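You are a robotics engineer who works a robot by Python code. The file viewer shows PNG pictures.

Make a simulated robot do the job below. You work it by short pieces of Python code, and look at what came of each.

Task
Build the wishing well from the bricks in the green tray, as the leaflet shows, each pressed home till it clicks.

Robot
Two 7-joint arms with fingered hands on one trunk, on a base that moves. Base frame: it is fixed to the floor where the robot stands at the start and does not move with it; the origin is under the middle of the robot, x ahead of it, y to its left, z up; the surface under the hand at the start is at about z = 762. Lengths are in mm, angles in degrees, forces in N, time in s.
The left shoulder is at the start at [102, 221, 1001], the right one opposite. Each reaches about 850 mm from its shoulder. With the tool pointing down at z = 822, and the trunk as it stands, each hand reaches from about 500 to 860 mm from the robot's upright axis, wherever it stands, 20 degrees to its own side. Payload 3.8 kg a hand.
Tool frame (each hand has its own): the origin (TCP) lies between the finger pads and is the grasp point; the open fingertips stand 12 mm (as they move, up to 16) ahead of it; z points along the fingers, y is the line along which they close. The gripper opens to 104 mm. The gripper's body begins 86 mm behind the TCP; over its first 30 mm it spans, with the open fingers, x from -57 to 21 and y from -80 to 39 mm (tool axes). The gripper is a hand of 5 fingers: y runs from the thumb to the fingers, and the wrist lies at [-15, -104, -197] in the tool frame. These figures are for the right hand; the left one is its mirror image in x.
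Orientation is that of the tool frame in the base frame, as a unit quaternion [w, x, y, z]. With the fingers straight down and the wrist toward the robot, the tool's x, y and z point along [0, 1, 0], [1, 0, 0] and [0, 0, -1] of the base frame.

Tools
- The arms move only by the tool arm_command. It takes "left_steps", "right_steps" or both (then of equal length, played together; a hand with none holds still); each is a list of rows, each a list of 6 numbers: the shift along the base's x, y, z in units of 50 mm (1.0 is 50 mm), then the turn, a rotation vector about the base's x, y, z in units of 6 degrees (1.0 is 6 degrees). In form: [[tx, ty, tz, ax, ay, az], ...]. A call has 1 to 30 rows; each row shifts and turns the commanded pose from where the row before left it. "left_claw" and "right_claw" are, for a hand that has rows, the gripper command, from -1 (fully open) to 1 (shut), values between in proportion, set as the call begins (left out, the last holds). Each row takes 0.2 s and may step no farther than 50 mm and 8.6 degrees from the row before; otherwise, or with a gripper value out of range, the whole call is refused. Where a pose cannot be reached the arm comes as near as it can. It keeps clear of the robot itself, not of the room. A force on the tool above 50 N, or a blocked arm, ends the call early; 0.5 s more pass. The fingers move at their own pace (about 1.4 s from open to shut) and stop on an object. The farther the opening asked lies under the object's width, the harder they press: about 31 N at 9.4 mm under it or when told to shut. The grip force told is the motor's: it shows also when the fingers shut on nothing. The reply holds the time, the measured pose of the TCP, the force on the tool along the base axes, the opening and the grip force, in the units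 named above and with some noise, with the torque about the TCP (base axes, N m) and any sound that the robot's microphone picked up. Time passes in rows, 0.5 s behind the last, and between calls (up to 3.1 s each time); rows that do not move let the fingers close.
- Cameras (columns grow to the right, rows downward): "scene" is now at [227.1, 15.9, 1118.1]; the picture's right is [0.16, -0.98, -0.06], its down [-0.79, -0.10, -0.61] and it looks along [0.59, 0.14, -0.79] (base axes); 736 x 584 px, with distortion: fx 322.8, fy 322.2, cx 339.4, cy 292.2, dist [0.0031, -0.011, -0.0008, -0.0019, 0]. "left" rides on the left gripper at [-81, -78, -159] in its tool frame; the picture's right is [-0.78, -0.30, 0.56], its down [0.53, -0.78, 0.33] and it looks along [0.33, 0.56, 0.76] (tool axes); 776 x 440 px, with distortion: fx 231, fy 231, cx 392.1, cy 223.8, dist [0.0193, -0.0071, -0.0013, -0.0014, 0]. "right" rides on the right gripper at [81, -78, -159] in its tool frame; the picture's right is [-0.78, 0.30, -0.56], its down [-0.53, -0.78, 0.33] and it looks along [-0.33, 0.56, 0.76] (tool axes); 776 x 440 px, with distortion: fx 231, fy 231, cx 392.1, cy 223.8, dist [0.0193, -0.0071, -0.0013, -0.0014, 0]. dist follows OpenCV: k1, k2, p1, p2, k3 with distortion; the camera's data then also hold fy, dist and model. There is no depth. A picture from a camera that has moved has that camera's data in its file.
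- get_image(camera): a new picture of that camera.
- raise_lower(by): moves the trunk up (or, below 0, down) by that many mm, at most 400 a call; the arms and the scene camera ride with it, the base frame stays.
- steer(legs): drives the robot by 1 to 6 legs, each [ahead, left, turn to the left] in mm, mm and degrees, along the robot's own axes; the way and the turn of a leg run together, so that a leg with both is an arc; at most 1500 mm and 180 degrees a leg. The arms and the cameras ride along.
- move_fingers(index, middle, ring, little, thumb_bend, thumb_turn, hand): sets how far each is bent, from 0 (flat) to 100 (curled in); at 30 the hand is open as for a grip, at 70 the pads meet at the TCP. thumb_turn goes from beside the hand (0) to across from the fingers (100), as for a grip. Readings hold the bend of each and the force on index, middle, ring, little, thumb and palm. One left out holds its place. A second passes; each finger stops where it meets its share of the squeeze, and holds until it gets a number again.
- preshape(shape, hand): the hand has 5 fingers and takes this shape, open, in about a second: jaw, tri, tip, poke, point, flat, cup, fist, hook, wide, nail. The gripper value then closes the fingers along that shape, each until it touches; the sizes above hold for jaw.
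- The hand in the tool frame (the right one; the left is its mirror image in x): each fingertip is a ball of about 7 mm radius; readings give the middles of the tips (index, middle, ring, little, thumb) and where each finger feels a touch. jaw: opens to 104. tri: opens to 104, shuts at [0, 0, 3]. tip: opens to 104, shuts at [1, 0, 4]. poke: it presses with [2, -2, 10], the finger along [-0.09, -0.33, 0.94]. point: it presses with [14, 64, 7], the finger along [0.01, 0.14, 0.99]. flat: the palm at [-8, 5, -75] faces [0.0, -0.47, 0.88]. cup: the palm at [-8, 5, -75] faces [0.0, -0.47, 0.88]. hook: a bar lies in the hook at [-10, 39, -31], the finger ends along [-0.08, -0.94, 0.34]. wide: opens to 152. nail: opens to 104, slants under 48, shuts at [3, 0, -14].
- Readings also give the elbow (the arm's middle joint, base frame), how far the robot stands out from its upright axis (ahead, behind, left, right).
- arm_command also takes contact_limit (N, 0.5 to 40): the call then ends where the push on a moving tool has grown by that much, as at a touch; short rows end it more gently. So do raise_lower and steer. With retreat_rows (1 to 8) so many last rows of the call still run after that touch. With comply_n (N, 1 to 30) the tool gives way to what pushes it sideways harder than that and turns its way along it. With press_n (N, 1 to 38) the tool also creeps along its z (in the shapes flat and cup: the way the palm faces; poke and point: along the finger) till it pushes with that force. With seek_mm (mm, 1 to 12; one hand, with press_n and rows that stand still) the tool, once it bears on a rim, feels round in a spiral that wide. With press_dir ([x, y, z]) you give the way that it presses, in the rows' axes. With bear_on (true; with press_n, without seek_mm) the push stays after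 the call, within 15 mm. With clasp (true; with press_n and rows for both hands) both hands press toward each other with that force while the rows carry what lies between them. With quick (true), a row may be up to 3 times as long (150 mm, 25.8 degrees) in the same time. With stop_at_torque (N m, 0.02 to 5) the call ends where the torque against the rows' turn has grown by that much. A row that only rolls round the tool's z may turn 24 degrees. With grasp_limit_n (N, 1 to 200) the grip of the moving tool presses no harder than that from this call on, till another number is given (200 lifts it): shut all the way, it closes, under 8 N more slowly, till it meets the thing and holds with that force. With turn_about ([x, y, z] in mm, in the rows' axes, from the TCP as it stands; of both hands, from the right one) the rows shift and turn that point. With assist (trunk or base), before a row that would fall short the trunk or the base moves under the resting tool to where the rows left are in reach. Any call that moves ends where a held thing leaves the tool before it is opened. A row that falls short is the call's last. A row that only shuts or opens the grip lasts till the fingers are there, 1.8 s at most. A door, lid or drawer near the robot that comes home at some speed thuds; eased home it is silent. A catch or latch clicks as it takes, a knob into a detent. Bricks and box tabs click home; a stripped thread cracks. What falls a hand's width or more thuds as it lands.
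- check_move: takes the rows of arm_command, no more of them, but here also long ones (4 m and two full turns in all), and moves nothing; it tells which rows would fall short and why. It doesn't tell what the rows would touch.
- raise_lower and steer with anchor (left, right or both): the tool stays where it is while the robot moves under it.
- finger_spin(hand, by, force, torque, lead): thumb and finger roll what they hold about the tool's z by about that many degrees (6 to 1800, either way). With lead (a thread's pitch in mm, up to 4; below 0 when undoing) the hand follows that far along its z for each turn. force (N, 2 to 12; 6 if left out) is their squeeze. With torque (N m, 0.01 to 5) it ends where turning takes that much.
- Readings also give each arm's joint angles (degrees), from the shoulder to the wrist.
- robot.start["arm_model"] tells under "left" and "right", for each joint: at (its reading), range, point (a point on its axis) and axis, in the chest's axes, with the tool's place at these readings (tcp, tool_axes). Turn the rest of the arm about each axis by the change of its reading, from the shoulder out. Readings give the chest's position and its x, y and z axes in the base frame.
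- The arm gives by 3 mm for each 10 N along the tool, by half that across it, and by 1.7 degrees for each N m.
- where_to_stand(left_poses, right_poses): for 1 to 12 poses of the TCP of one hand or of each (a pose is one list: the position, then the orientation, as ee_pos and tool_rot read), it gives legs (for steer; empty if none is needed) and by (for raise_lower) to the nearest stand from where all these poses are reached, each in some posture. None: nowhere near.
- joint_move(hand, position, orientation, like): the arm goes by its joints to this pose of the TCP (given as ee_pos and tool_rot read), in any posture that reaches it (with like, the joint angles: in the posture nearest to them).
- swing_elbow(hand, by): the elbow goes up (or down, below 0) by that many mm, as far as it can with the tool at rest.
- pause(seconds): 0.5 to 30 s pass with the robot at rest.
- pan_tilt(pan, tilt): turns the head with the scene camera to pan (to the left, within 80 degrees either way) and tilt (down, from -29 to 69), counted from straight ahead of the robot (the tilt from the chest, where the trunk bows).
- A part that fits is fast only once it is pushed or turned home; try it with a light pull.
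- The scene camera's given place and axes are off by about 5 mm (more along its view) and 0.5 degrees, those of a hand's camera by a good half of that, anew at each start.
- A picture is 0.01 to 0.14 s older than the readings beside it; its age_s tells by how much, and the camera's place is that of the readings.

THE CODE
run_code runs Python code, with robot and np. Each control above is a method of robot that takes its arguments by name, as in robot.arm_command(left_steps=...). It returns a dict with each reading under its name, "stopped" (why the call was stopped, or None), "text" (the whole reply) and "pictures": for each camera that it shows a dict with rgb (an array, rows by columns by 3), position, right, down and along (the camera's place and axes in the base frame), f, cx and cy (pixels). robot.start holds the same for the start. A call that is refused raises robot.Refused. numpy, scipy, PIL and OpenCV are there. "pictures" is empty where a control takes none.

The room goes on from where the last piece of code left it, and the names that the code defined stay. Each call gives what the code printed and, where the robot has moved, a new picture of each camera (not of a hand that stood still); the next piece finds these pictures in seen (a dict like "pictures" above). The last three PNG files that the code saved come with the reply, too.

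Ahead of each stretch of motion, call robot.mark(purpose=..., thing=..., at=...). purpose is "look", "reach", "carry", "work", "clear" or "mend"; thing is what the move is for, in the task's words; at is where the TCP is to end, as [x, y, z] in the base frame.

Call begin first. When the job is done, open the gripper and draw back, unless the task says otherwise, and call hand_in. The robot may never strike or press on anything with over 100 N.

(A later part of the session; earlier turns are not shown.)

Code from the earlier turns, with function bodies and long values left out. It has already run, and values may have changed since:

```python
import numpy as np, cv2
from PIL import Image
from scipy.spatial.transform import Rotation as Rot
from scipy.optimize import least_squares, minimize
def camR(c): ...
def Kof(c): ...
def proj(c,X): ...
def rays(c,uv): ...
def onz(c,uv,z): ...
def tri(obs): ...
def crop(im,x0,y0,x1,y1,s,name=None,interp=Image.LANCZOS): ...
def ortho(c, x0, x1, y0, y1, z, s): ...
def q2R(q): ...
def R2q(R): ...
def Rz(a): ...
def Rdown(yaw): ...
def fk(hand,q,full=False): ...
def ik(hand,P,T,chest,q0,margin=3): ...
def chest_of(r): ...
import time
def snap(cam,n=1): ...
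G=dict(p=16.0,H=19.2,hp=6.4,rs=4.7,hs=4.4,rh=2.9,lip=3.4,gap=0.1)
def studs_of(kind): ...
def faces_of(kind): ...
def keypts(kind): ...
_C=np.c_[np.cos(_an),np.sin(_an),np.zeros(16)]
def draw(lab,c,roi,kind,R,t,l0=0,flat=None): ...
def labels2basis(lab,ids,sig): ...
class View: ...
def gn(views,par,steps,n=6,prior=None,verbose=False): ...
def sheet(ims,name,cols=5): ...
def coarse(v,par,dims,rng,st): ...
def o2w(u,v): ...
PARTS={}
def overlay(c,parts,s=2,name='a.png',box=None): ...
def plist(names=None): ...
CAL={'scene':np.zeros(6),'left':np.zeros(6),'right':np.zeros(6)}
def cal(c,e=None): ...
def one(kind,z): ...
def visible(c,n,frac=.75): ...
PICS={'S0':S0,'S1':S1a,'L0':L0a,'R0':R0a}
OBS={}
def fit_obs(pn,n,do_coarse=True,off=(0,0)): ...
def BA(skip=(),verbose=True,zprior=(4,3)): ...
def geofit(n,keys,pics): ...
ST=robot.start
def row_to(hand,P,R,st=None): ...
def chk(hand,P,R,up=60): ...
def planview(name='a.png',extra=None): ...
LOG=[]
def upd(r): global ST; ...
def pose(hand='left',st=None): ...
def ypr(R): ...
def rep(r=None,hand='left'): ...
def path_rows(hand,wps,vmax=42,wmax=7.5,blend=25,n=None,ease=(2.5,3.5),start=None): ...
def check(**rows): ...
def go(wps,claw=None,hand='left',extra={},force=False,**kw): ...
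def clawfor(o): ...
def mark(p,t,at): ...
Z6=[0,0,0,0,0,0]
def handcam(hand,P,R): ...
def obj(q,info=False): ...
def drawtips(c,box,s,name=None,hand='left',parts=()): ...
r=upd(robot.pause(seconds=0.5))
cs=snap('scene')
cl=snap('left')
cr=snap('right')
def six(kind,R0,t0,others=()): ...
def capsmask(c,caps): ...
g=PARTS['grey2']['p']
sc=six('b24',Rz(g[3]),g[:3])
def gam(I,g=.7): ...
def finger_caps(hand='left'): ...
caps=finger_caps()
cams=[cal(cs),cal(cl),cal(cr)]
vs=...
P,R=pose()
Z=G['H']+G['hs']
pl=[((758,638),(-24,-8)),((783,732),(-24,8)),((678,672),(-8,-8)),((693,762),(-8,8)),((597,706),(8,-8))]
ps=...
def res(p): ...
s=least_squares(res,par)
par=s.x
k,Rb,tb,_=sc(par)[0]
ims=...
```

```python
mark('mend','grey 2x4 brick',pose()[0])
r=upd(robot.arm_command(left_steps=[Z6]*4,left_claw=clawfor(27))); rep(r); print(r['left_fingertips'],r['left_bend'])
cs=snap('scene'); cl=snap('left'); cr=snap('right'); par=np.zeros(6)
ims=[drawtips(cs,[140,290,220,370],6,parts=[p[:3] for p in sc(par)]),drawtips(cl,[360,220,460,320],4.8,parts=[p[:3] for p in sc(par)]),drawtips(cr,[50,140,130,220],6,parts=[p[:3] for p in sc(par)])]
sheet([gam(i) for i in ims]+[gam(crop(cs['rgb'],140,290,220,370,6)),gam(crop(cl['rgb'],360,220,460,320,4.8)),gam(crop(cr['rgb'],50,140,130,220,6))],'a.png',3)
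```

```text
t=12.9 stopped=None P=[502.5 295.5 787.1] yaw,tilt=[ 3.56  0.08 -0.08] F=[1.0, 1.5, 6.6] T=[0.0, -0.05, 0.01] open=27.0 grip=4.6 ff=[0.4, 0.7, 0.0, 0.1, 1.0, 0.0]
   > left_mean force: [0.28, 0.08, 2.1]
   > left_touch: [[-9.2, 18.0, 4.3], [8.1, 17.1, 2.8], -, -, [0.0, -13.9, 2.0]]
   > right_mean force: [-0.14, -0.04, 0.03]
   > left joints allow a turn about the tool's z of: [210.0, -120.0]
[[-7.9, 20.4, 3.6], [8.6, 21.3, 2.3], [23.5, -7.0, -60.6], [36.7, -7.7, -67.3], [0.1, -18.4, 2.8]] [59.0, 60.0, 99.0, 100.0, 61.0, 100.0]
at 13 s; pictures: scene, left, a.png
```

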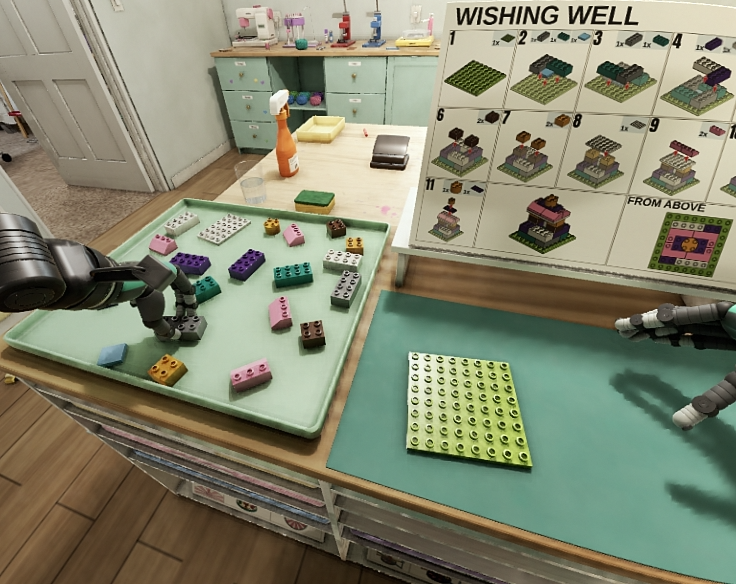

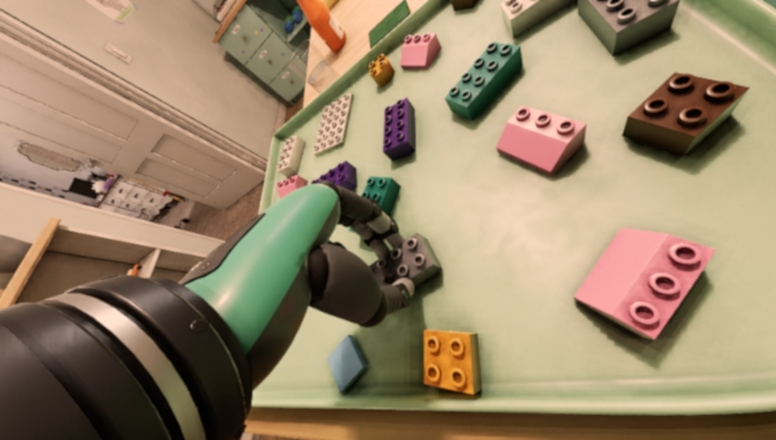

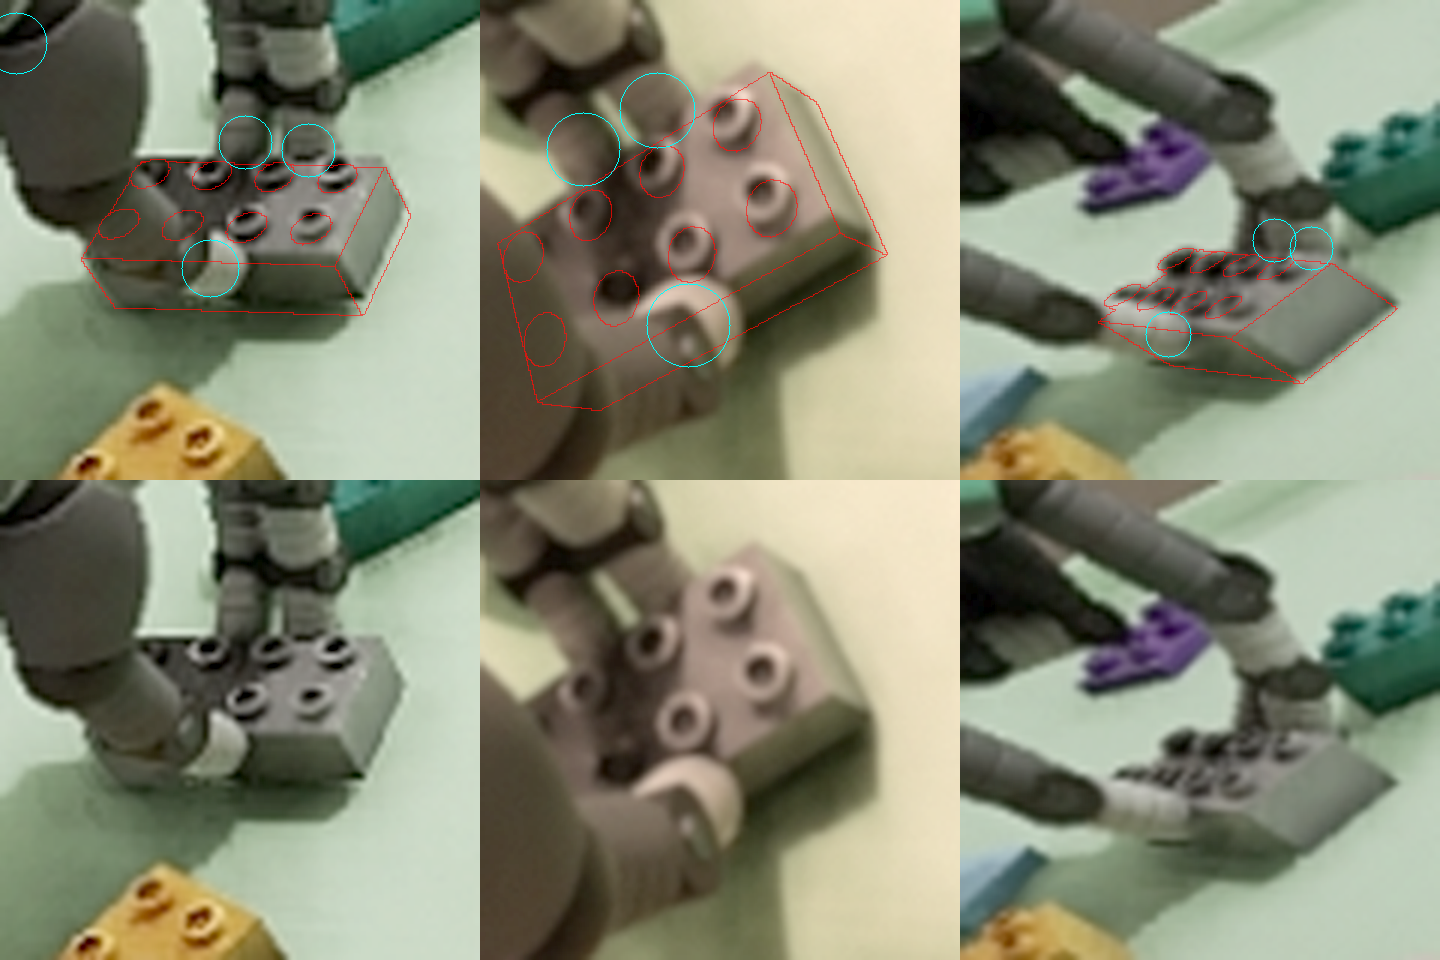

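```python
for i in range(2):
    r=upd(robot.pause(seconds=0.5)); rep(r); print(r['left_fingertips'],r['left_bend'],r['left_joint angles'])
```

```text
t=13.4 stopped=None P=[502.5 295.7 787.2] yaw,tilt=[ 3.73  0.08 -0.08] F=[1.8, 1.3, 6.7] T=[0.01, -0.1, 0.05] open=29.3 grip=8.2 ff=[0.1, 0.0, 0.0, 0.1, 0.2, 0.0]
   > left_mean force: [1.73, 0.84, 6.2]
   > right_mean force: [-0.28, 0.15, 0.0]
[[-8.9, 22.3, 4.2], [9.0, 21.4, 4.8], [25.1, -6.5, -63.1], [37.1, -7.4, -67.9], [0.3, -20.5, 1.3]] [58.0, 59.0, 100.0, 100.0, 59.0, 100.0] [72.8, 87.5, -57.1, 132.2, 57.3, -65.1, 54.9]
t=13.9 stopped=None P=[502.  295.9 787.2] yaw,tilt=[ 3.56 -0.08 -0.08] F=[1.1, 0.2, 4.7] T=[0.03, -0.01, 0.03] open=27.5 grip=2.9 ff=[0.6, 0.7, 0.0, 0.0, 1.3, 0.0]
   > left_mean force: [1.48, 0.44, 4.71]
   > left_touch: [[-8.9, 17.9, 2.9], [9.0, 17.2, 2.9], -, -, [0.5, -15.2, 2.4]]
   > right_mean force: [-0.31, -0.4, -0.03]
[[-8.6, 21.5, 2.9], [9.2, 19.9, 3.8], [25.1, -4.8, -63.6], [37.0, -6.1, -68.7], [-0.1, -18.7, 2.0]] [60.0, 61.0, 100.0, 100.0, 60.0, 100.0] [72.8, 87.5, -57.1, 132.2, 57.2, -65.0, 55.0]
at 14 s; pictures: scene
```

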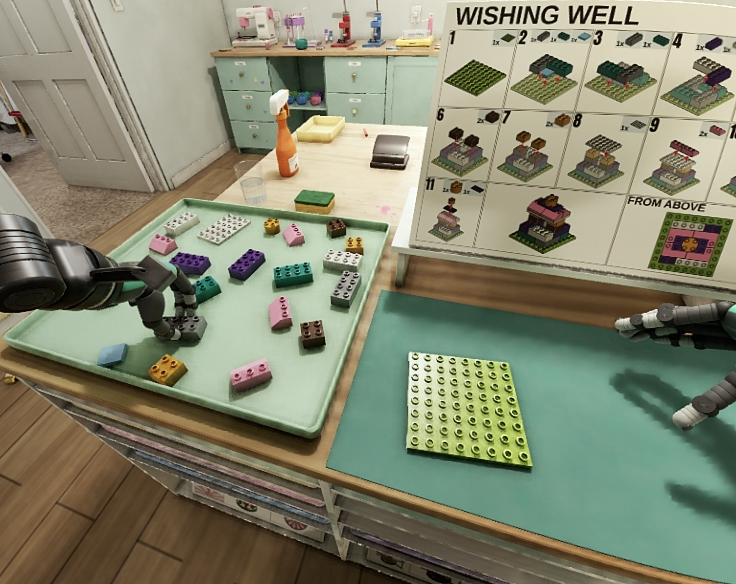

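```python
P,R=pose()
mark('carry','grey 2x4 brick',[447.5,-66.5,787])
r=go([(P+[0,0,14],None)],vmax=8); print(r['left_fingertips'],r['left_bend'])
r=upd(robot.pause(seconds=0.5)); rep(r); print(r['left_fingertips'],r['left_bend'])
cs=snap('scene'); cl=snap('left'); cr=snap('right'); par=np.array([0,0,14,0,0,0.])
ims=[drawtips(cs,[140,285,220,365],6,parts=[p[:3] for p in sc(par)]),drawtips(cl,[360,220,460,320],4.8,parts=[p[:3] for p in sc(par)]),drawtips(cr,[40,130,120,210],6,parts=[p[:3] for p in sc(par)])]
sheet([gam(i) for i in ims]+[gam(crop(cs['rgb'],140,285,220,365,6)),gam(crop(cl['rgb'],360,220,460,320,4.8)),gam(crop(cr['rgb'],40,130,120,210,6))],'a.png',3)
```

```text
t=15.6 stopped=stopped in row 5 (left hand): the held thing left the tool; the commanded pose is now the measured one P=[500.1 294.8 796.4] yaw,tilt=[3.56 0.   0.  ] F=[0.0, -0.2, 0.4] T=[0.0, 0.01, 0.03] open=26.5 grip=0.0 ff=[0.1, 0.0, 0.1, 0.1, 0.0, 0.0]
   > left joints allow a turn about the tool's z of: [210.0, -120.0]
   > stopped in row 5 (left hand): the held thing left the tool; the commanded pose is now the measured one
[[-8.3, 21.4, 4.2], [9.2, 19.9, 3.8], [24.5, -7.3, -55.5], [36.2, -7.9, -62.0], [0.2, -22.8, 3.5]] [60.0, 60.0, 95.0, 96.0, 60.0, 100.0]
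t=16.1 stopped=None P=[500.1 294.9 796.3] yaw,tilt=[3.56 0.   0.  ] F=[0.0, -0.2, -0.2] T=[0.01, -0.01, -0.02] open=26.5 grip=0.1 ff=[0.0, 0.1, 0.1, 0.0, 0.0, 0.0]
   > left_mean force: [0.15, -0.08, -0.17]
   > right_mean force: [0.05, 0.23, -0.01]
[[-8.3, 21.4, 4.2], [9.2, 19.9, 3.8], [24.5, -7.3, -55.5], [36.2, -7.9, -62.0], [0.2, -22.8, 3.5]] [60.0, 60.0, 95.0, 96.0, 60.0, 100.0]
at 16 s; pictures: scene, left, a.png
```

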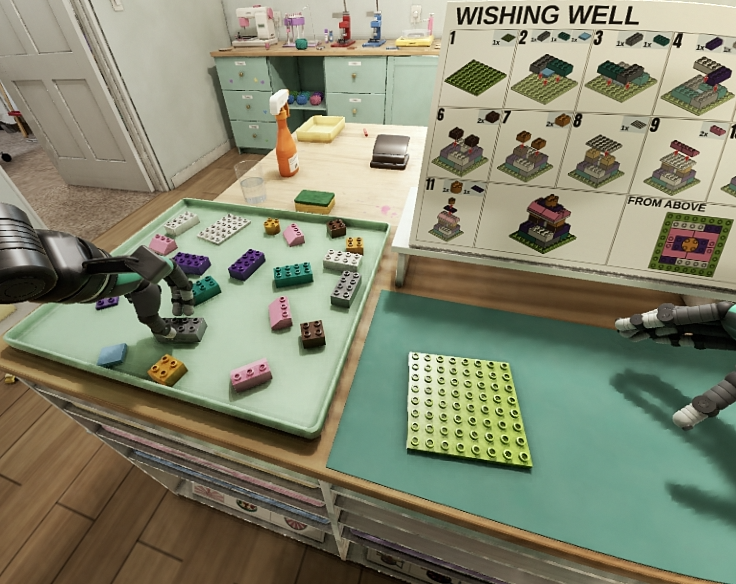

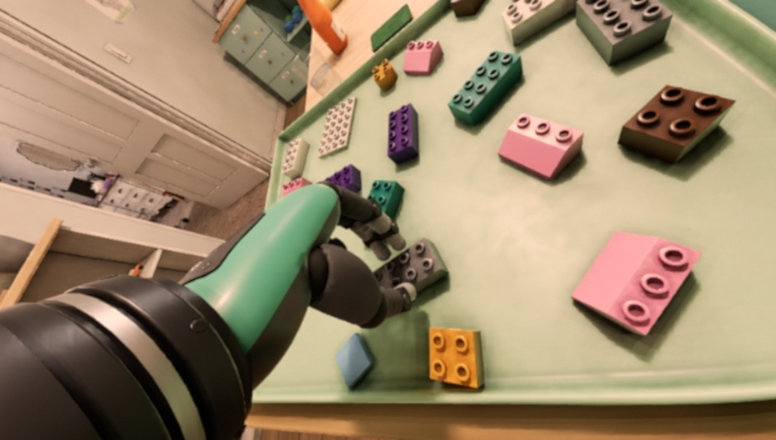

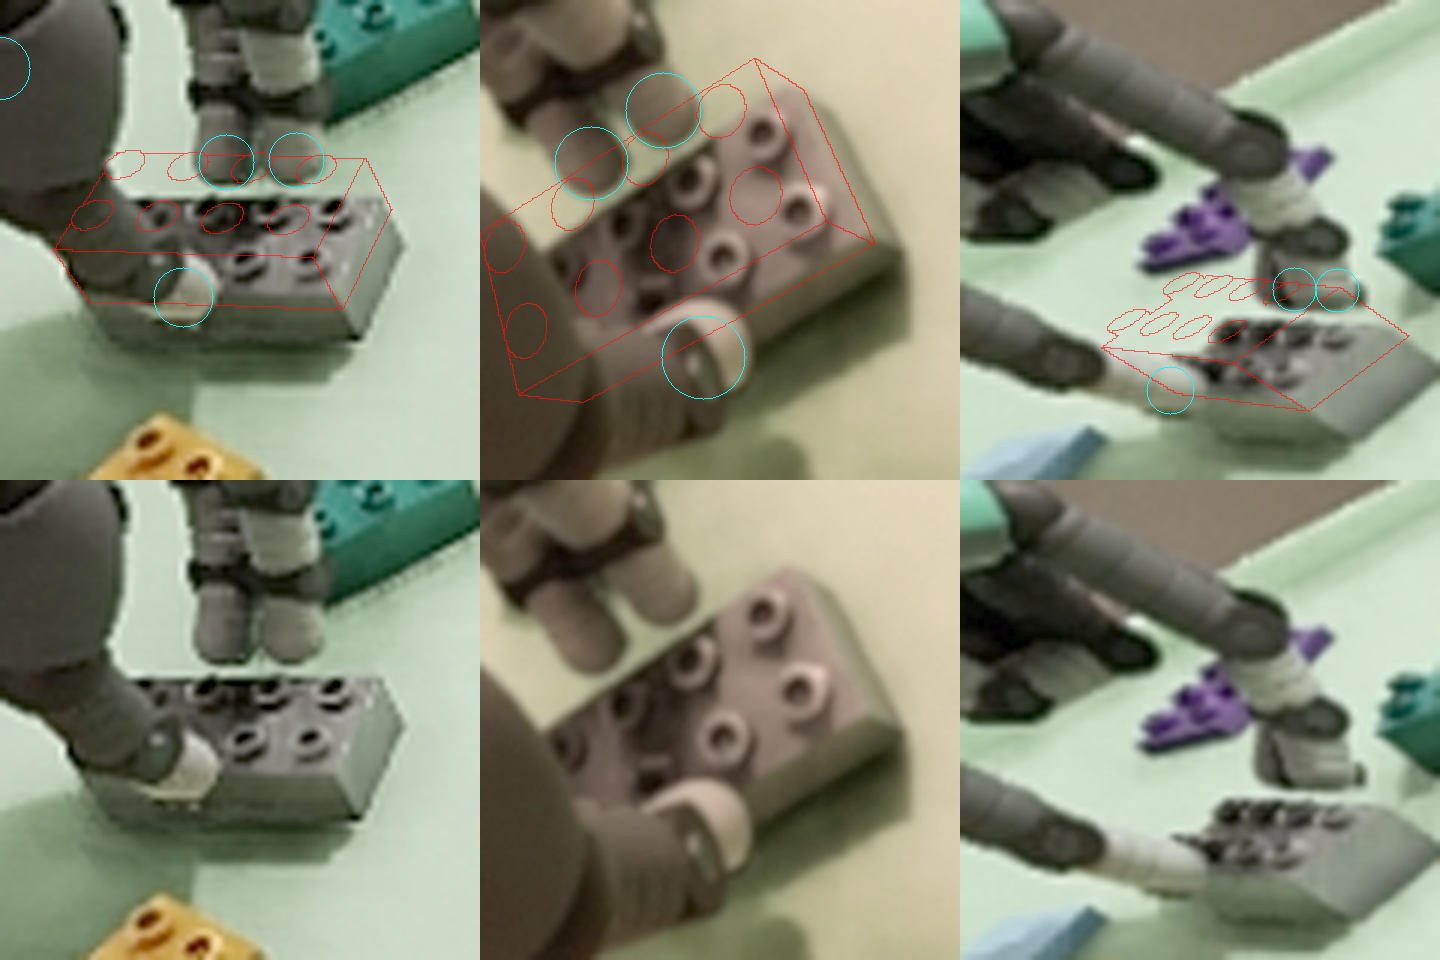

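```python
def refit(n,cs_,mask_hand=True,co=False):
    P=PARTS[n]; par=P['p'][[0,1,3]].copy(); sc_=one(P['kind'],P['p'][2]); caps=finger_caps() if mask_hand else []
    cc=[cal(c) for c in cs_]; ms=[capsmask(c,caps) for c in cc]
    for k in range(2):
        vs=[View(c,sc_,par,mask=m) for c,m in zip(cc,ms)]; vs=[v for v in vs if v.ok]
        if co and k==0:
            par=min(((sum(v.cost(par+[a,b,c_]) for v in vs),tuple(par+[a,b,c_])) for a in(-4,-2,0,2,4) for b in(-4,-2,0,2,4) for c_ in(-5,0,5)))[1]; par=np.array(par); continue
        par,sd=gn(vs,par,[.4,.4,1 if n!='base' else .3],n=6)
    print(n,'was',P['p'][[0,1,3]],'now',par,sd); return par,[v.show(par,300) for v in vs]
par,ims=refit('grey2',[cs,cl,cr]); sheet(ims,'a.png',3)
PARTS['grey2']['p'][[0,1,3]]=par; g=PARTS['grey2']['p']
mark('mend','grey 2x4 brick',[g[0],g[1],780])
rows=[Z6,Z6]+path_rows('left',[([g[0],g[1],780],Rdown(g[3]-90))],vmax=10)
r=upd(robot.arm_command(left_steps=rows,left_claw=clawfor(46))); rep(r); print(r['left_fingertips'],r['left_bend'])
r=upd(robot.arm_command(left_steps=[Z6],left_claw=1,grasp_limit_n=10)); rep(r); print(r['left_fingertips'],r['left_bend'])
r=upd(robot.pause(seconds=0.5)); rep(r); print(r['left_fingertips'],r['left_bend'])
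```

```text
grey2 was [500.25 295.75  93.37] now [498.68 295.36  96.18] [0.04 0.05 0.09]
t=18.4 stopped=None P=[497.6 295.5 780.1] yaw,tilt=[ 6.16 -0.01  0.16] F=[0.5, -1.2, 0.2] T=[-0.01, 0.02, 0.01] open=43.7 grip=0.1 ff=[0.0, 0.1, 0.1, 0.1, 0.0, 0.0]
   > left joints allow a turn about the tool's z of: [220.0, -110.0]
[[-9.0, 30.0, 4.1], [9.0, 29.8, 4.0], [24.5, -7.3, -55.5], [36.2, -7.9, -62.0], [0.2, -31.4, 3.3]] [53.0, 52.0, 95.0, 96.0, 53.0, 100.0]
t=19.7 stopped=None P=[501.2 295.4 782.7] yaw,tilt=[ 6.16 -0.08 -0.09] F=[2.2, 0.9, 6.3] T=[0.02, -0.03, 0.01] open=18.7 grip=0.0 ff=[0.2, 0.7, 0.0, 0.0, 1.2, 0.1]
   > left_mean force: [0.71, 0.46, 2.31]
   > left_touch: [-, [9.8, 13.3, 5.2], -, -, [-0.5, -17.0, 3.9]]
   > right_mean force: [-0.27, 0.02, 0.13]
   > left joints allow a turn about the tool's z of: [220.0, -110.0]
[[-9.4, 19.4, 5.4], [8.7, 17.4, 4.2], [24.5, -7.3, -55.5], [36.2, -7.9, -62.0], [0.1, -20.6, 4.2]] [60.0, 61.0, 95.0, 96.0, 62.0, 100.0]
t=20.2 stopped=None P=[500.1 295.4 782.6] yaw,tilt=[ 6.16 -0.08 -0.09] F=[1.6, -0.4, 5.0] T=[0.01, -0.05, -0.02] open=20.2 grip=10.0 ff=[0.1, 0.0, 0.0, 0.1, 0.1, 0.0]
   > left_mean force: [2.07, 0.58, 6.14]
   > right_mean force: [0.16, -0.38, -0.25]
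[[-9.7, 15.4, 4.0], [9.3, 17.3, 4.2], [24.5, -7.3, -55.5], [36.2, -7.9, -62.0], [1.4, -22.3, 2.3]] [63.0, 62.0, 96.0, 97.0, 60.0, 100.0]
at 20 s; pictures: scene, left, a.png
```

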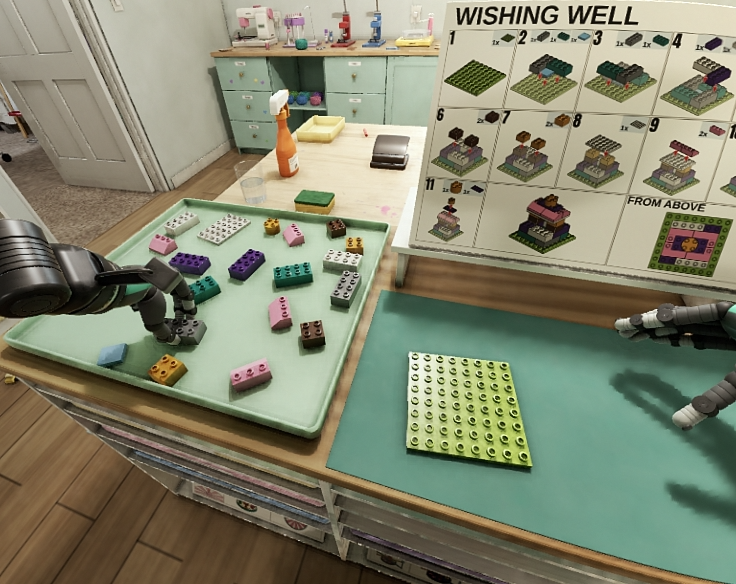

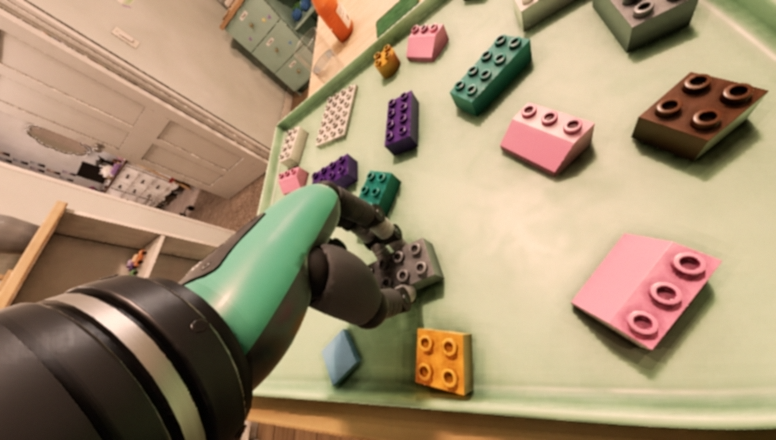

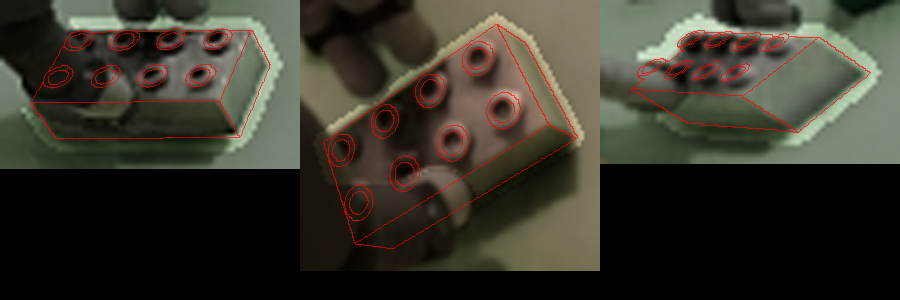

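```python
P,R=pose()
mark('carry','grey 2x4 brick',[447.5,-66.5,787])
r=upd(robot.arm_command(left_steps=[[0,0,.12,0,0,0]]*3)); rep(r); print(r['left_fingertips'],r['left_bend'])
cs=snap('scene'); cl=snap('left'); cr=snap('right'); g=PARTS['grey2']['p']; sc=six('b24',Rz(g[3]),g[:3]); par=np.array([0,0,15,0,0,0.])
ims=[drawtips(cs,[140,285,220,365],6,parts=[p[:3] for p in sc(par)]),drawtips(cl,[360,220,460,320],4.8,parts=[p[:3] for p in sc(par)]),drawtips(cr,[40,130,120,210],6,parts=[p[:3] for p in sc(par)])]
sheet([gam(i) for i in ims]+[gam(crop(cs['rgb'],140,285,220,365,6)),gam(crop(cl['rgb'],360,220,460,320,4.8)),gam(crop(cr['rgb'],40,130,120,210,6))],'a.png',3)
```

```text
t=21.3 stopped=None P=[499.5 295.8 797.4] yaw,tilt=[ 6.16 -0.01  0.16] F=[0.0, 0.3, 0.4] T=[0.01, 0.01, 0.01] open=17.8 grip=9.9 ff=[5.1, 5.1, 0.1, 0.1, 10.3, 0.0]
   > left_touch: [[-8.9, 13.2, 2.9], [8.6, 13.4, 6.9], -, -, [0.3, -17.5, 3.2]]
   > left joints allow a turn about the tool's z of: [220.0, -120.0]
[[-9.7, 15.4, 4.0], [9.1, 16.3, 3.5], [24.6, -6.1, -65.5], [36.4, -5.4, -70.0], [-0.5, -19.4, 3.6]] [64.0, 63.0, 100.0, 100.0, 62.0, 100.0]
at 21 s; pictures: scene, left, a.png
```

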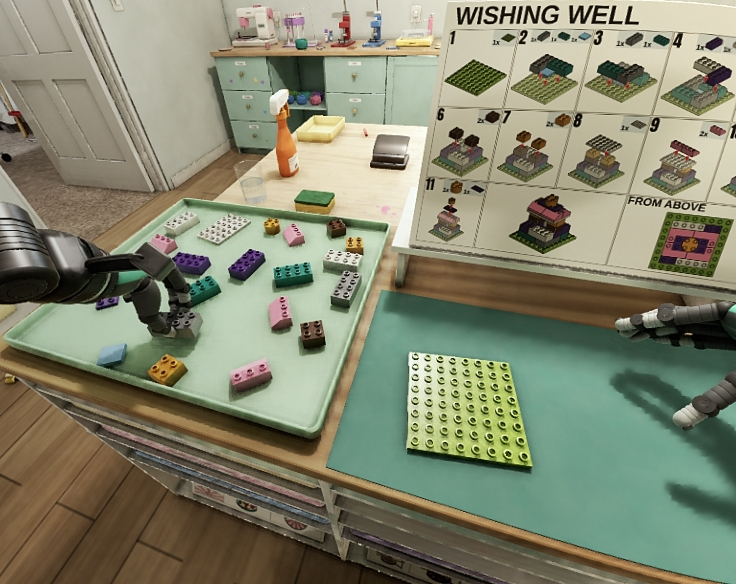

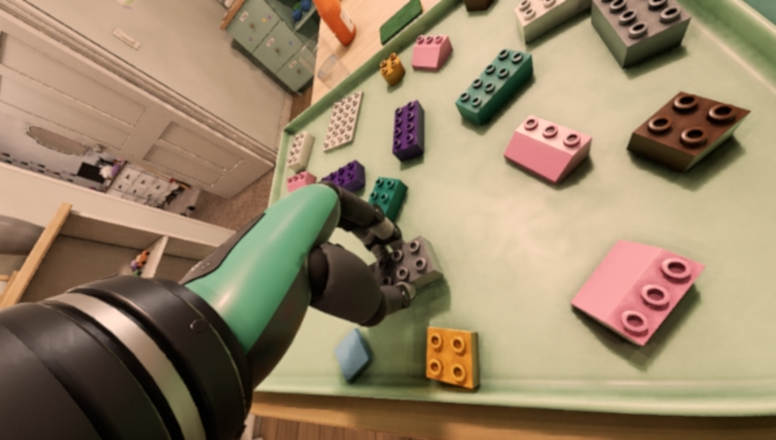

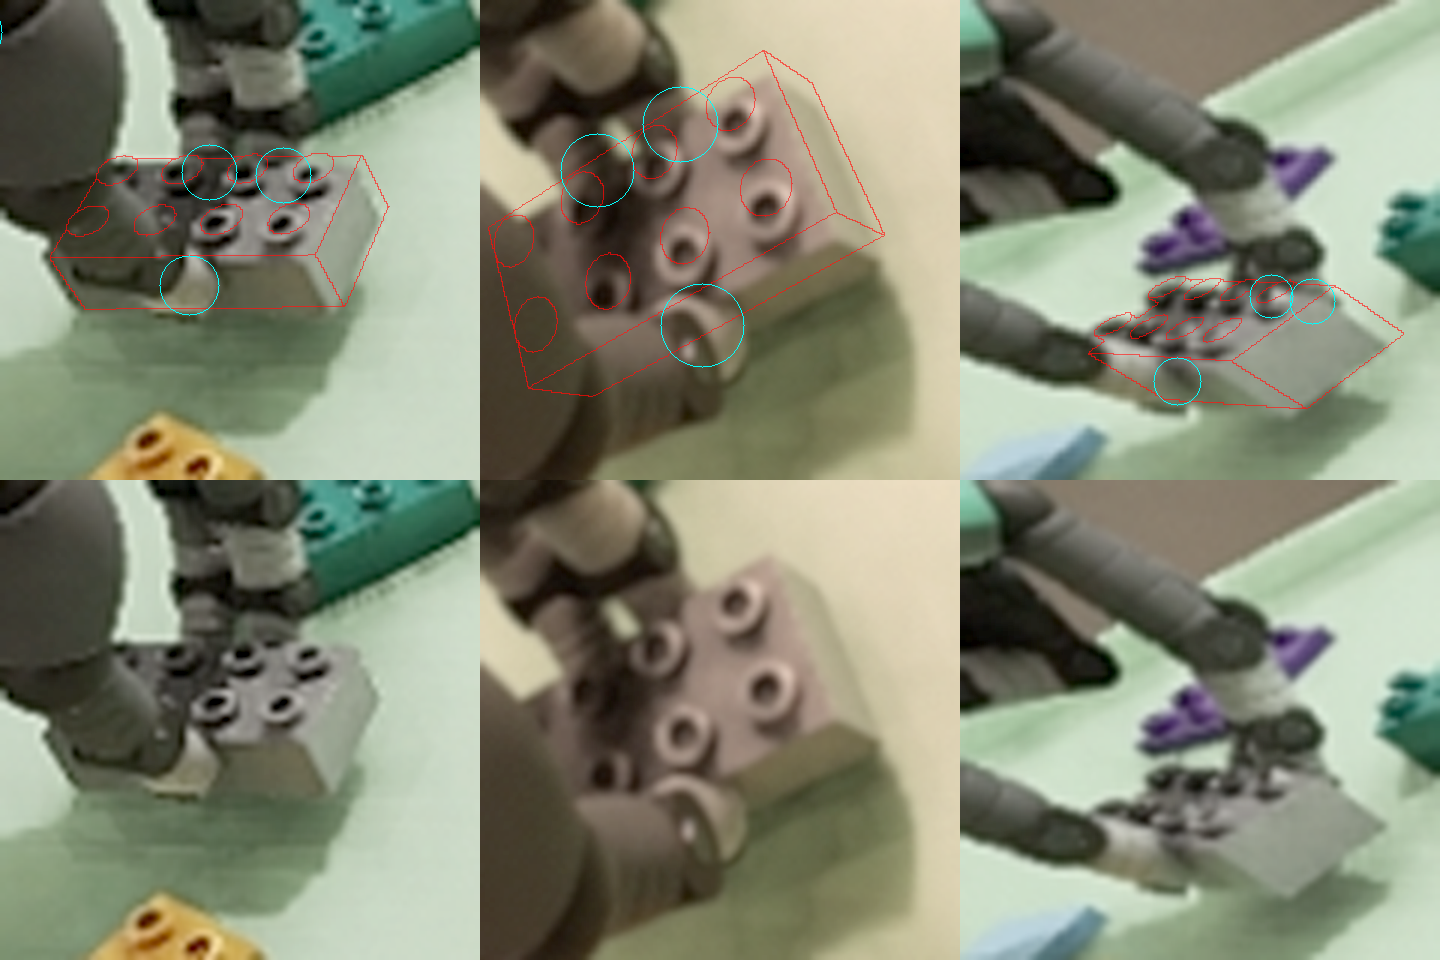

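```python
HB=19.2; HP=6.4
def site(X,Y,level=0.):
    b=PARTS['base']['p']; return b[:3]+Rz(b[3])@[X,Y,0]+[0,0,G['hp']+level]
P,R=pose(); by=PARTS['base']['p'][3]
T=site(16,32)+[0,0,15.4+14]
mark('carry','grey 2x4 brick',site(16,32)+[0,0,15.4])
r=go([(P+[0,0,45],None),(T+[0,0,45],Rdown(by-90)),(T,None)],extra=dict(grasp_limit_n=18),claw=1); print(r['left_fingertips'],r['left_joint angles'])
```

```text
t=25.4 stopped=None P=[449.2 -66.1 800.3] yaw,tilt=[-92.41  -0.    -0.23] F=[-1.2, -1.0, 0.0] T=[-0.01, 0.01, 0.0] open=16.6 grip=18.2 ff=[9.1, 8.6, 0.0, 0.0, 17.7, 0.0]
   > left_touch: [[-8.8, 13.8, 3.8], [7.8, 13.7, 7.9], -, -, [0.6, -18.8, 2.9]]
   > left joints allow a turn about the tool's z of: [160.0, -180.0]
[[-9.6, 14.4, 4.2], [9.1, 16.3, 3.5], [24.3, -5.1, -65.4], [37.1, -6.0, -71.5], [-0.5, -19.4, 3.6]] [84.4, 27.5, -65.1, 109.2, 84.1, -73.3, -18.0]
at 25 s; pictures: scene, left
```

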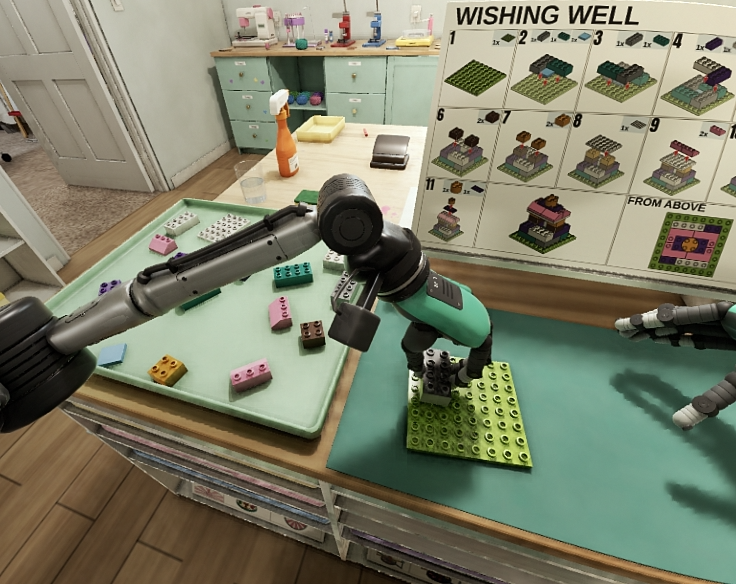

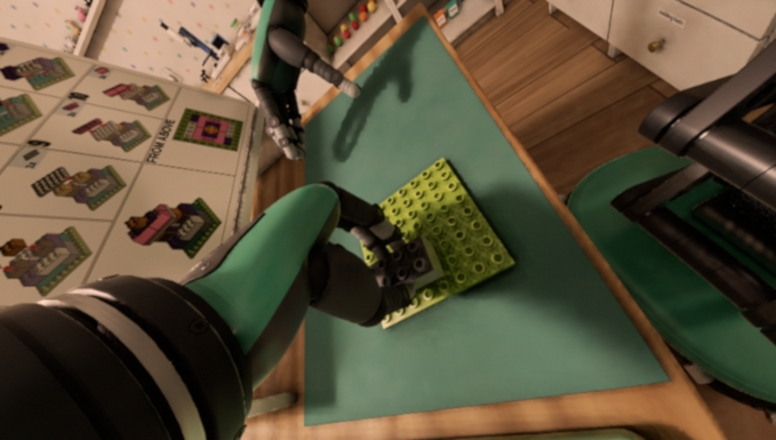

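```python
def three(n=2): return [cal(snap(c,n)) for c in('scene','left','right')]
def boxat(c,X,rad):
    U=proj(c,X+rad*np.array([[1,0,0],[-1,0,0],[0,1,0],[0,-1,0],[0,0,1],[0,0,-1.]])); u=proj(c,X); h=int(np.abs(U-u).max()); H,W=c['rgb'].shape[:2]; h=min(h,H//2-1)
    x0=int(np.clip(u[0]-h,0,W-2*h)); y0=int(np.clip(u[1]-h,0,H-2*h)); return [x0,y0,x0+2*h,y0+2*h]
def autog(I):
    m=np.percentile(I,60)/255; return gam(I,float(np.clip(np.log(.5)/np.log(max(m,.02)),.45,1)))
def look(cams,X,rad,parts=(),name='a.png',size=500,caps=None,raw=True):
    A=[];B=[]
    for c in cams:
        bx=boxat(c,X,rad); s=size/(bx[2]-bx[0])+1e-6
        c2=dict(c,rgb=c['rgb'].copy()); c2['rgb'][bx[1]:bx[3],bx[0]:bx[2]]=autog(c['rgb'][bx[1]:bx[3],bx[0]:bx[2]])
        I=overlay(c2,parts,s,None,bx)
        if caps is not None:
            m=cv2.resize(capsmask(c,caps)[bx[1]:bx[3],bx[0]:bx[2]].astype(np.uint8),I.shape[1::-1],interpolation=cv2.INTER_NEAREST)
            I[(m!=np.roll(m,1,0))|(m!=np.roll(m,1,1))]=[0,255,255]
        A.append(I[:size,:size]); B.append(crop(c2['rgb'],*bx,s)[:size,:size])
    sheet(A+(B if raw else []),name,len(cams))
C3=three(); P,R=pose()
tb=P+R@[0,-2,15.4]; Rb=Rz(by)
base=('base',Rz(by),PARTS['base']['p'][:3])
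look(C3,P,60,[base,('b24',Rb,tb)],caps=finger_caps())
```

```text
at 25 s; pictures: a.png
```

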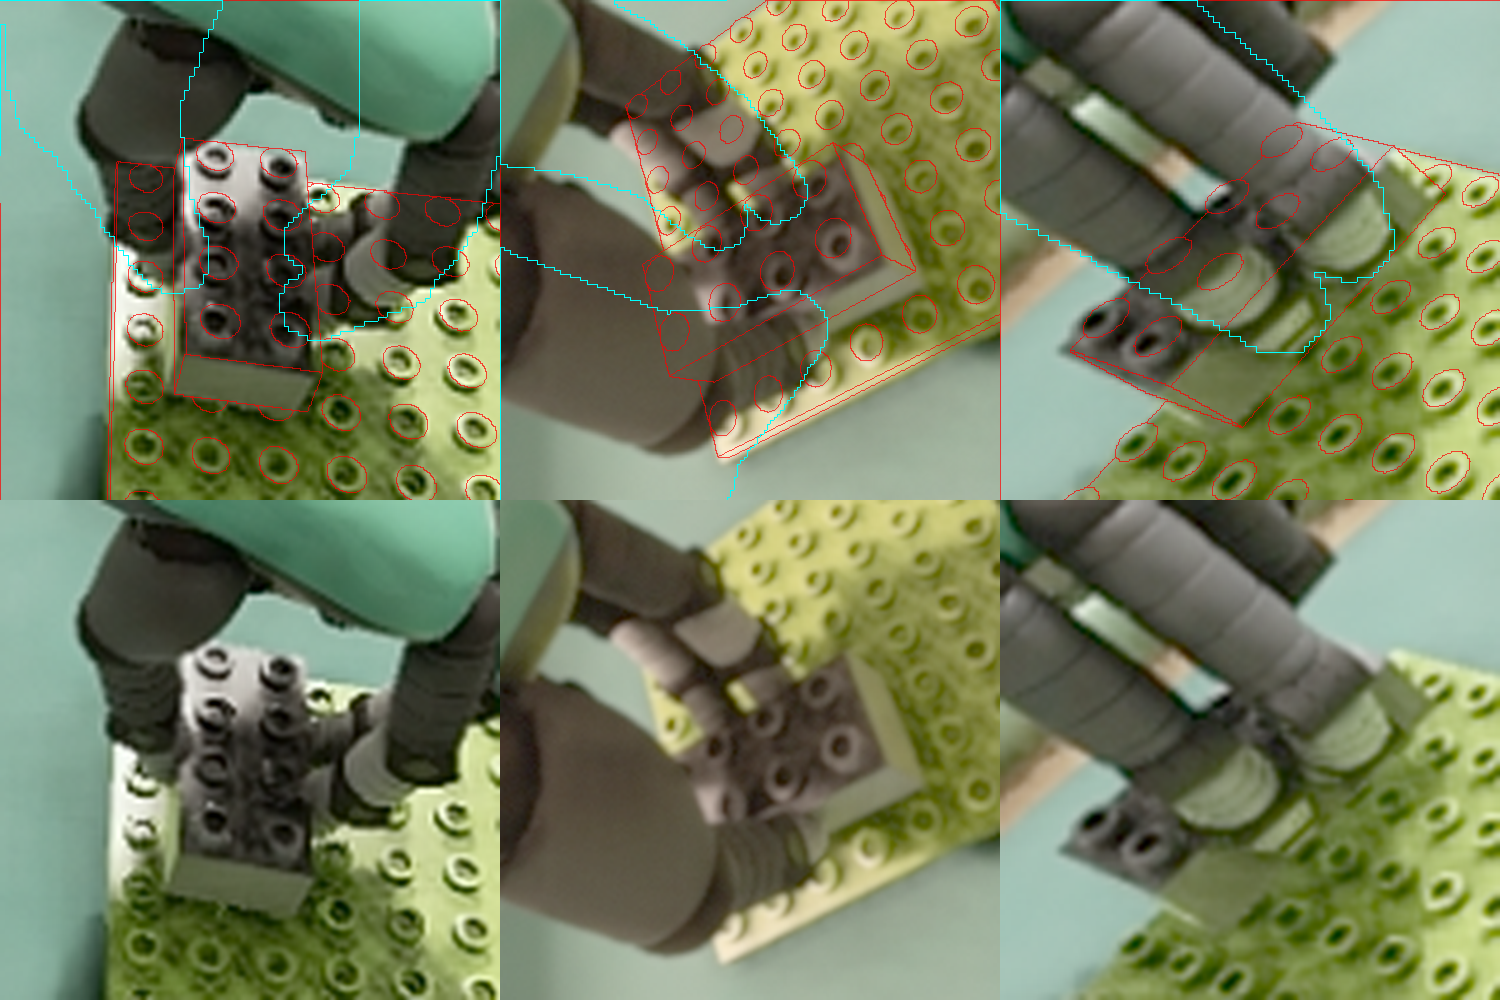

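```python
lib5=r'''
def finger_caps(hand='left',st=None):
    st=st or ST; P,R=pose(hand,st); T=np.array(st[hand+'_fingertips']); caps=[]
    for i in range(4):
        t=T[i]
        if t[2]<-30:
            caps+=[(t,t+[0,22,8],8,9),(t+[0,22,8],t+[0,42,2],9,11),(t+[0,42,2],np.array([t[0],22,-88]),11,12)]; continue
        k1=t+[0,13,-13]; k2=t+[0,20,-38]; k3=np.array([t[0],22,-88])
        caps+=[(t+[0,4,0],k1,6.5,8.5),(k1,k2,8.5,10.5),(k2,k3,10.5,12)]
    t=T[4]; k1=t+[0,-9,-20]; k2=np.array([0,t[1]*.5-27,-56]); k3=np.array([0,-42,-110])
    caps+=[(t+[0,-3,0],k1,7,10),(k1,k2,10,13),(k2+[0,0,-12],k3,22,26)]
    caps+=[(np.array([x,22,-92]),np.array([x,-25,-150]),15,30) for x in(-8,15,38)]
    return [(P+R@a,P+R@b,ra,rb) for a,b,ra,rb in caps]
class HView(View):
    def __init__(s,*a,hp=3.5,**k):
        k.setdefault('shadow',False); View.__init__(s,*a,**k)
        if not s.ok: return
        s.hp=hp; s.mf=s.m.astype(np.float32)[...,None]; s.den=cv2.GaussianBlur(s.mf[...,0],(0,0),hp)[...,None]+1e-3
        s.raw=s.I; L=np.log(s.I+18)*90; s.I=s.hpass(L.astype(np.float32))
    def hpass(s,A):
        return A-cv2.GaussianBlur(A*s.mf,(0,0),s.hp).reshape(A.shape)/s.den*0.97 if False else A-cv2.GaussianBlur(A*s.mf,(0,0),s.hp).reshape(A.shape)/np.maximum(s.den-1e-3,1e-6)
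    def basis(s,par):
        return s.hpass(labels2basis(s.lab(par),s.ids,s.sig))[s.m]
    def show(s,par,size=300):
        I=s.I; s.I=autog(s.raw).astype(np.float32); O=View.show(s,par,size); s.I=I; return O
'''
open('lib5.py','w').write(lib5); exec(lib5)
caps=finger_caps(); MS=[capsmask(c,caps) for c in C3]
sc=six('b24',Rb,tb,[base+('bg',)])
t=time.time()
for V in (HView,):
  for par0 in ([0,0,0,0,0,0],[1,1.5,-1,2,2,2]):
    par=np.array(par0,float)
    for k in range(3):
        vs=[V(c,sc,par,mask=m,margin=2) for c,m in zip(C3,MS)]
        par,sd=gn(vs,par,[.4,.4,.4,1.2,.8,.8],n=4); print(par,sd,time.time()-t)
sheet([v.show(par,500) for v in vs],'a.png',3)
k,Rb2,tb2,_=sc(par)[-1]
scb=lambda p:[('base',Rz(by+p[3]),PARTS['base']['p'][:3]+p[:3],'fit'),('b24',Rb2,tb2,'mask')]
vb=[HView(c,scb,np.zeros(4),mask=m,margin=2) for c,m in zip(C3,MS)]
pb,sd=gn(vb,np.zeros(4),[.4,.4,.4,.3],n=4); print('base',pb,sd,time.time()-t)
for v in vb: print(gn([v],np.zeros(4),[.4,.4,.4,.3],n=3,prior=([9,9,.01,9],))[0])
sheet([v.show(pb,500) for v in vb],'b.png',3)
print('brick',tb2,'target',site(16,32),'in tool',R.T@(tb2-P))
```

```text
[-0.07  1.67 -0.57  2.16 -1.51 -2.65] [0.06 0.1  0.08 0.24 0.15 0.1 ] 3.4627954959869385
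[-0.18  2.5  -0.9   3.1  -1.41 -2.44] [0.06 0.1  0.07 0.21 0.14 0.09] 7.002053260803223
[-0.34  2.62 -1.04  2.99 -1.08 -2.27] [0.06 0.09 0.07 0.2  0.14 0.1 ] 10.378975629806519
[ 0.41  2.37 -0.52  3.71 -2.09 -1.77] [0.08 0.12 0.1  0.27 0.19 0.12] 13.932093620300293
[-0.15  2.36 -1.05  2.76 -1.35 -2.43] [0.06 0.1  0.07 0.22 0.14 0.1 ] 17.352539777755737
[-0.31  2.8  -0.96  3.31 -1.21 -2.17] [0.05 0.09 0.06 0.19 0.13 0.09] 21.034250736236572
base [-0.11  0.07 -0.54  0.08] [0.01 0.01 0.01 0.01] 24.32734251022339
[-0.14  0.22  0.    0.08]
[ 0.15  1.7  -0.01  0.02]
[-0.7  -0.45 -0.02  0.23]
brick [449.04 -61.31 783.94] target [448.86 -66.5  768.92] in tool [-0.43 -4.78 16.36]
at 25 s; pictures: a.png, b.png
```

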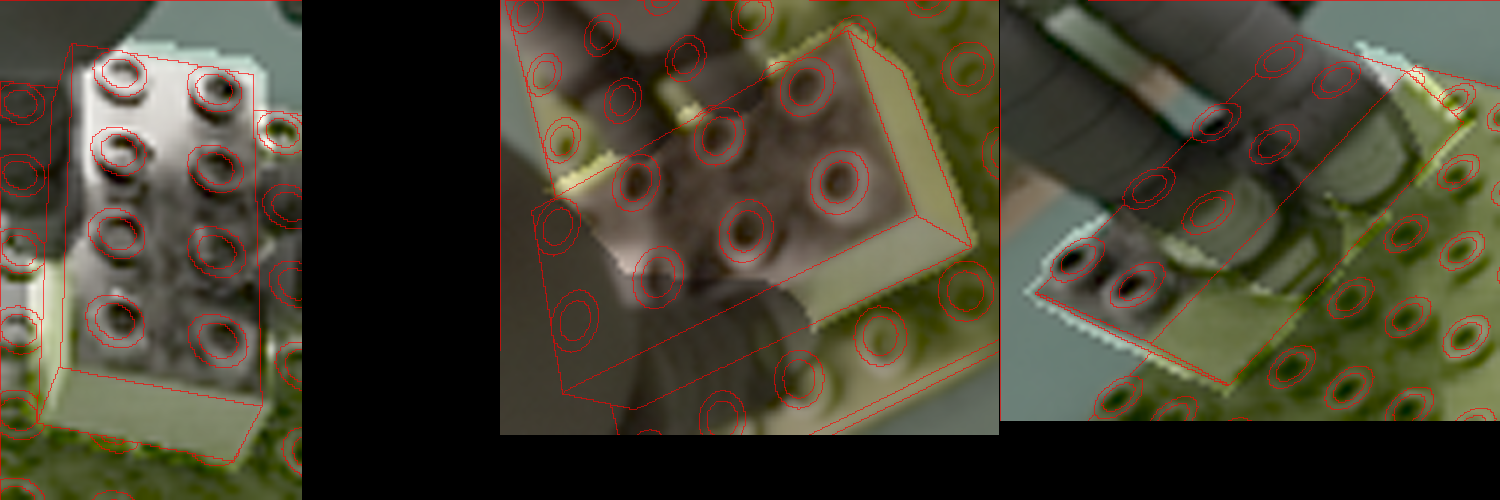

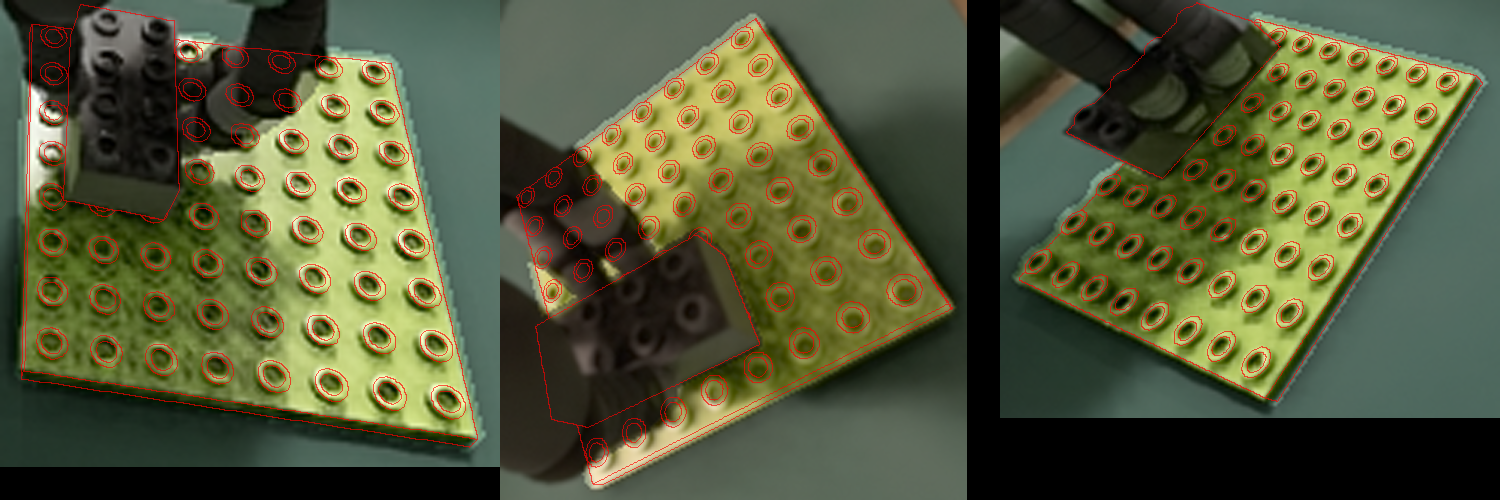

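```python
def uncal(c):
    e=CAL[c['cam']]; R2=camR(c); R=R2@Rot.from_rotvec(np.radians(e[3:])).as_matrix().T
    return dict(c,position=c['position']-R@e[:3],right=R[:,0],down=R[:,1],along=R[:,2])
RAW3=[uncal(c) for c in C3]
def add_base_obs(name,raw,c,v,scb):
    p,sd=gn([v],np.zeros(4),[.4,.4,.4,.3],n=5); k,Rr,tt,_=scb(p)[0]
    PICS[name]=raw; OBS[name,'base']=dict(uv=proj(c,keypts('base')@Rr.T+tt)); print(name,p,sd)
for nm,raw,c,v in zip(['S4','L2','R2'],RAW3,C3,vb): add_base_obs(nm,raw,c,v,scb)
BA(); print(PARTS['base'])
```

```text
S4 [-0.16  0.23  0.04  0.08] [0.03 0.02 0.05 0.01]
L2 [0.09 2.05 1.37 0.08] [0.03 0.04 0.09 0.02]
R2 [-0.65  0.07 -0.57  0.27] [0.01 0.04 0.04 0.01]
{'scene': array([ 4.69,  1.61, -7.48, -0.23, -0.1 ,  0.02]), 'left': array([-0.91,  0.81,  1.42,  0.2 ,  0.28, -0.15]), 'right': array([-0.1 ,  0.25, -7.54,  0.2 ,  0.05, -0.2 ])} {'tray': np.float64(767.3159155268901), 'base': np.float64(763.3162931413972)} cost 78.87158045746519 sd [0.47 0.57 0.51 0.05 0.07 0.06 0.51 0.44 0.53 0.07 0.06 0.07 0.48 0.67 0.7  0.05 0.07 0.08 0.6  0.57]
perpic {'L0': array([-0.04,  0.06,  0.21,  0.05,  0.01,  0.01]), 'L1': array([-0.09, -0.03, -0.4 , -0.05, -0.01, -0.01]), 'L2': array([ 0.11, -0.01,  0.2 ,  0.  ,  0.01,  0.  ]), 'R0': array([ 0.04,  0.21, -0.12, -0.02, -0.02, -0.07]), 'R1': array([-0.03,  0.  ,  0.02,  0.  ,  0.01,  0.04]), 'R2': array([-0.02, -0.21,  0.03,  0.03,  0.01,  0.03]), 'S0': array([ 0.15, -0.19,  0.07,  0.04,  0.01,  0.01]), 'S1': array([-0.28,  0.22, -0.18, -0.07, -0.05, -0.01]), 'S2': array([0.09, 0.03, 0.09, 0.01, 0.02, 0.01]), 'S4': array([ 0.07, -0.06,  0.  ,  0.01,  0.01, -0.01])}
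{('L0', 'round'): array([ 0.3, -0.6]), ('L0', 'purple1'): array([0.4, 0.1]), ('L0', 'brown2'): array([-0.4,  0. ]), ('L0', 'orange2'): array([-0.5, -0.4]), ('L0', 'tile'): array([ 0.4, -0.3])}
{'kind': 'base', 'p': array([432.25, -97.19, 763.32,  -2.27])}
at 25 s; pictures: none, as the robot has not moved
```

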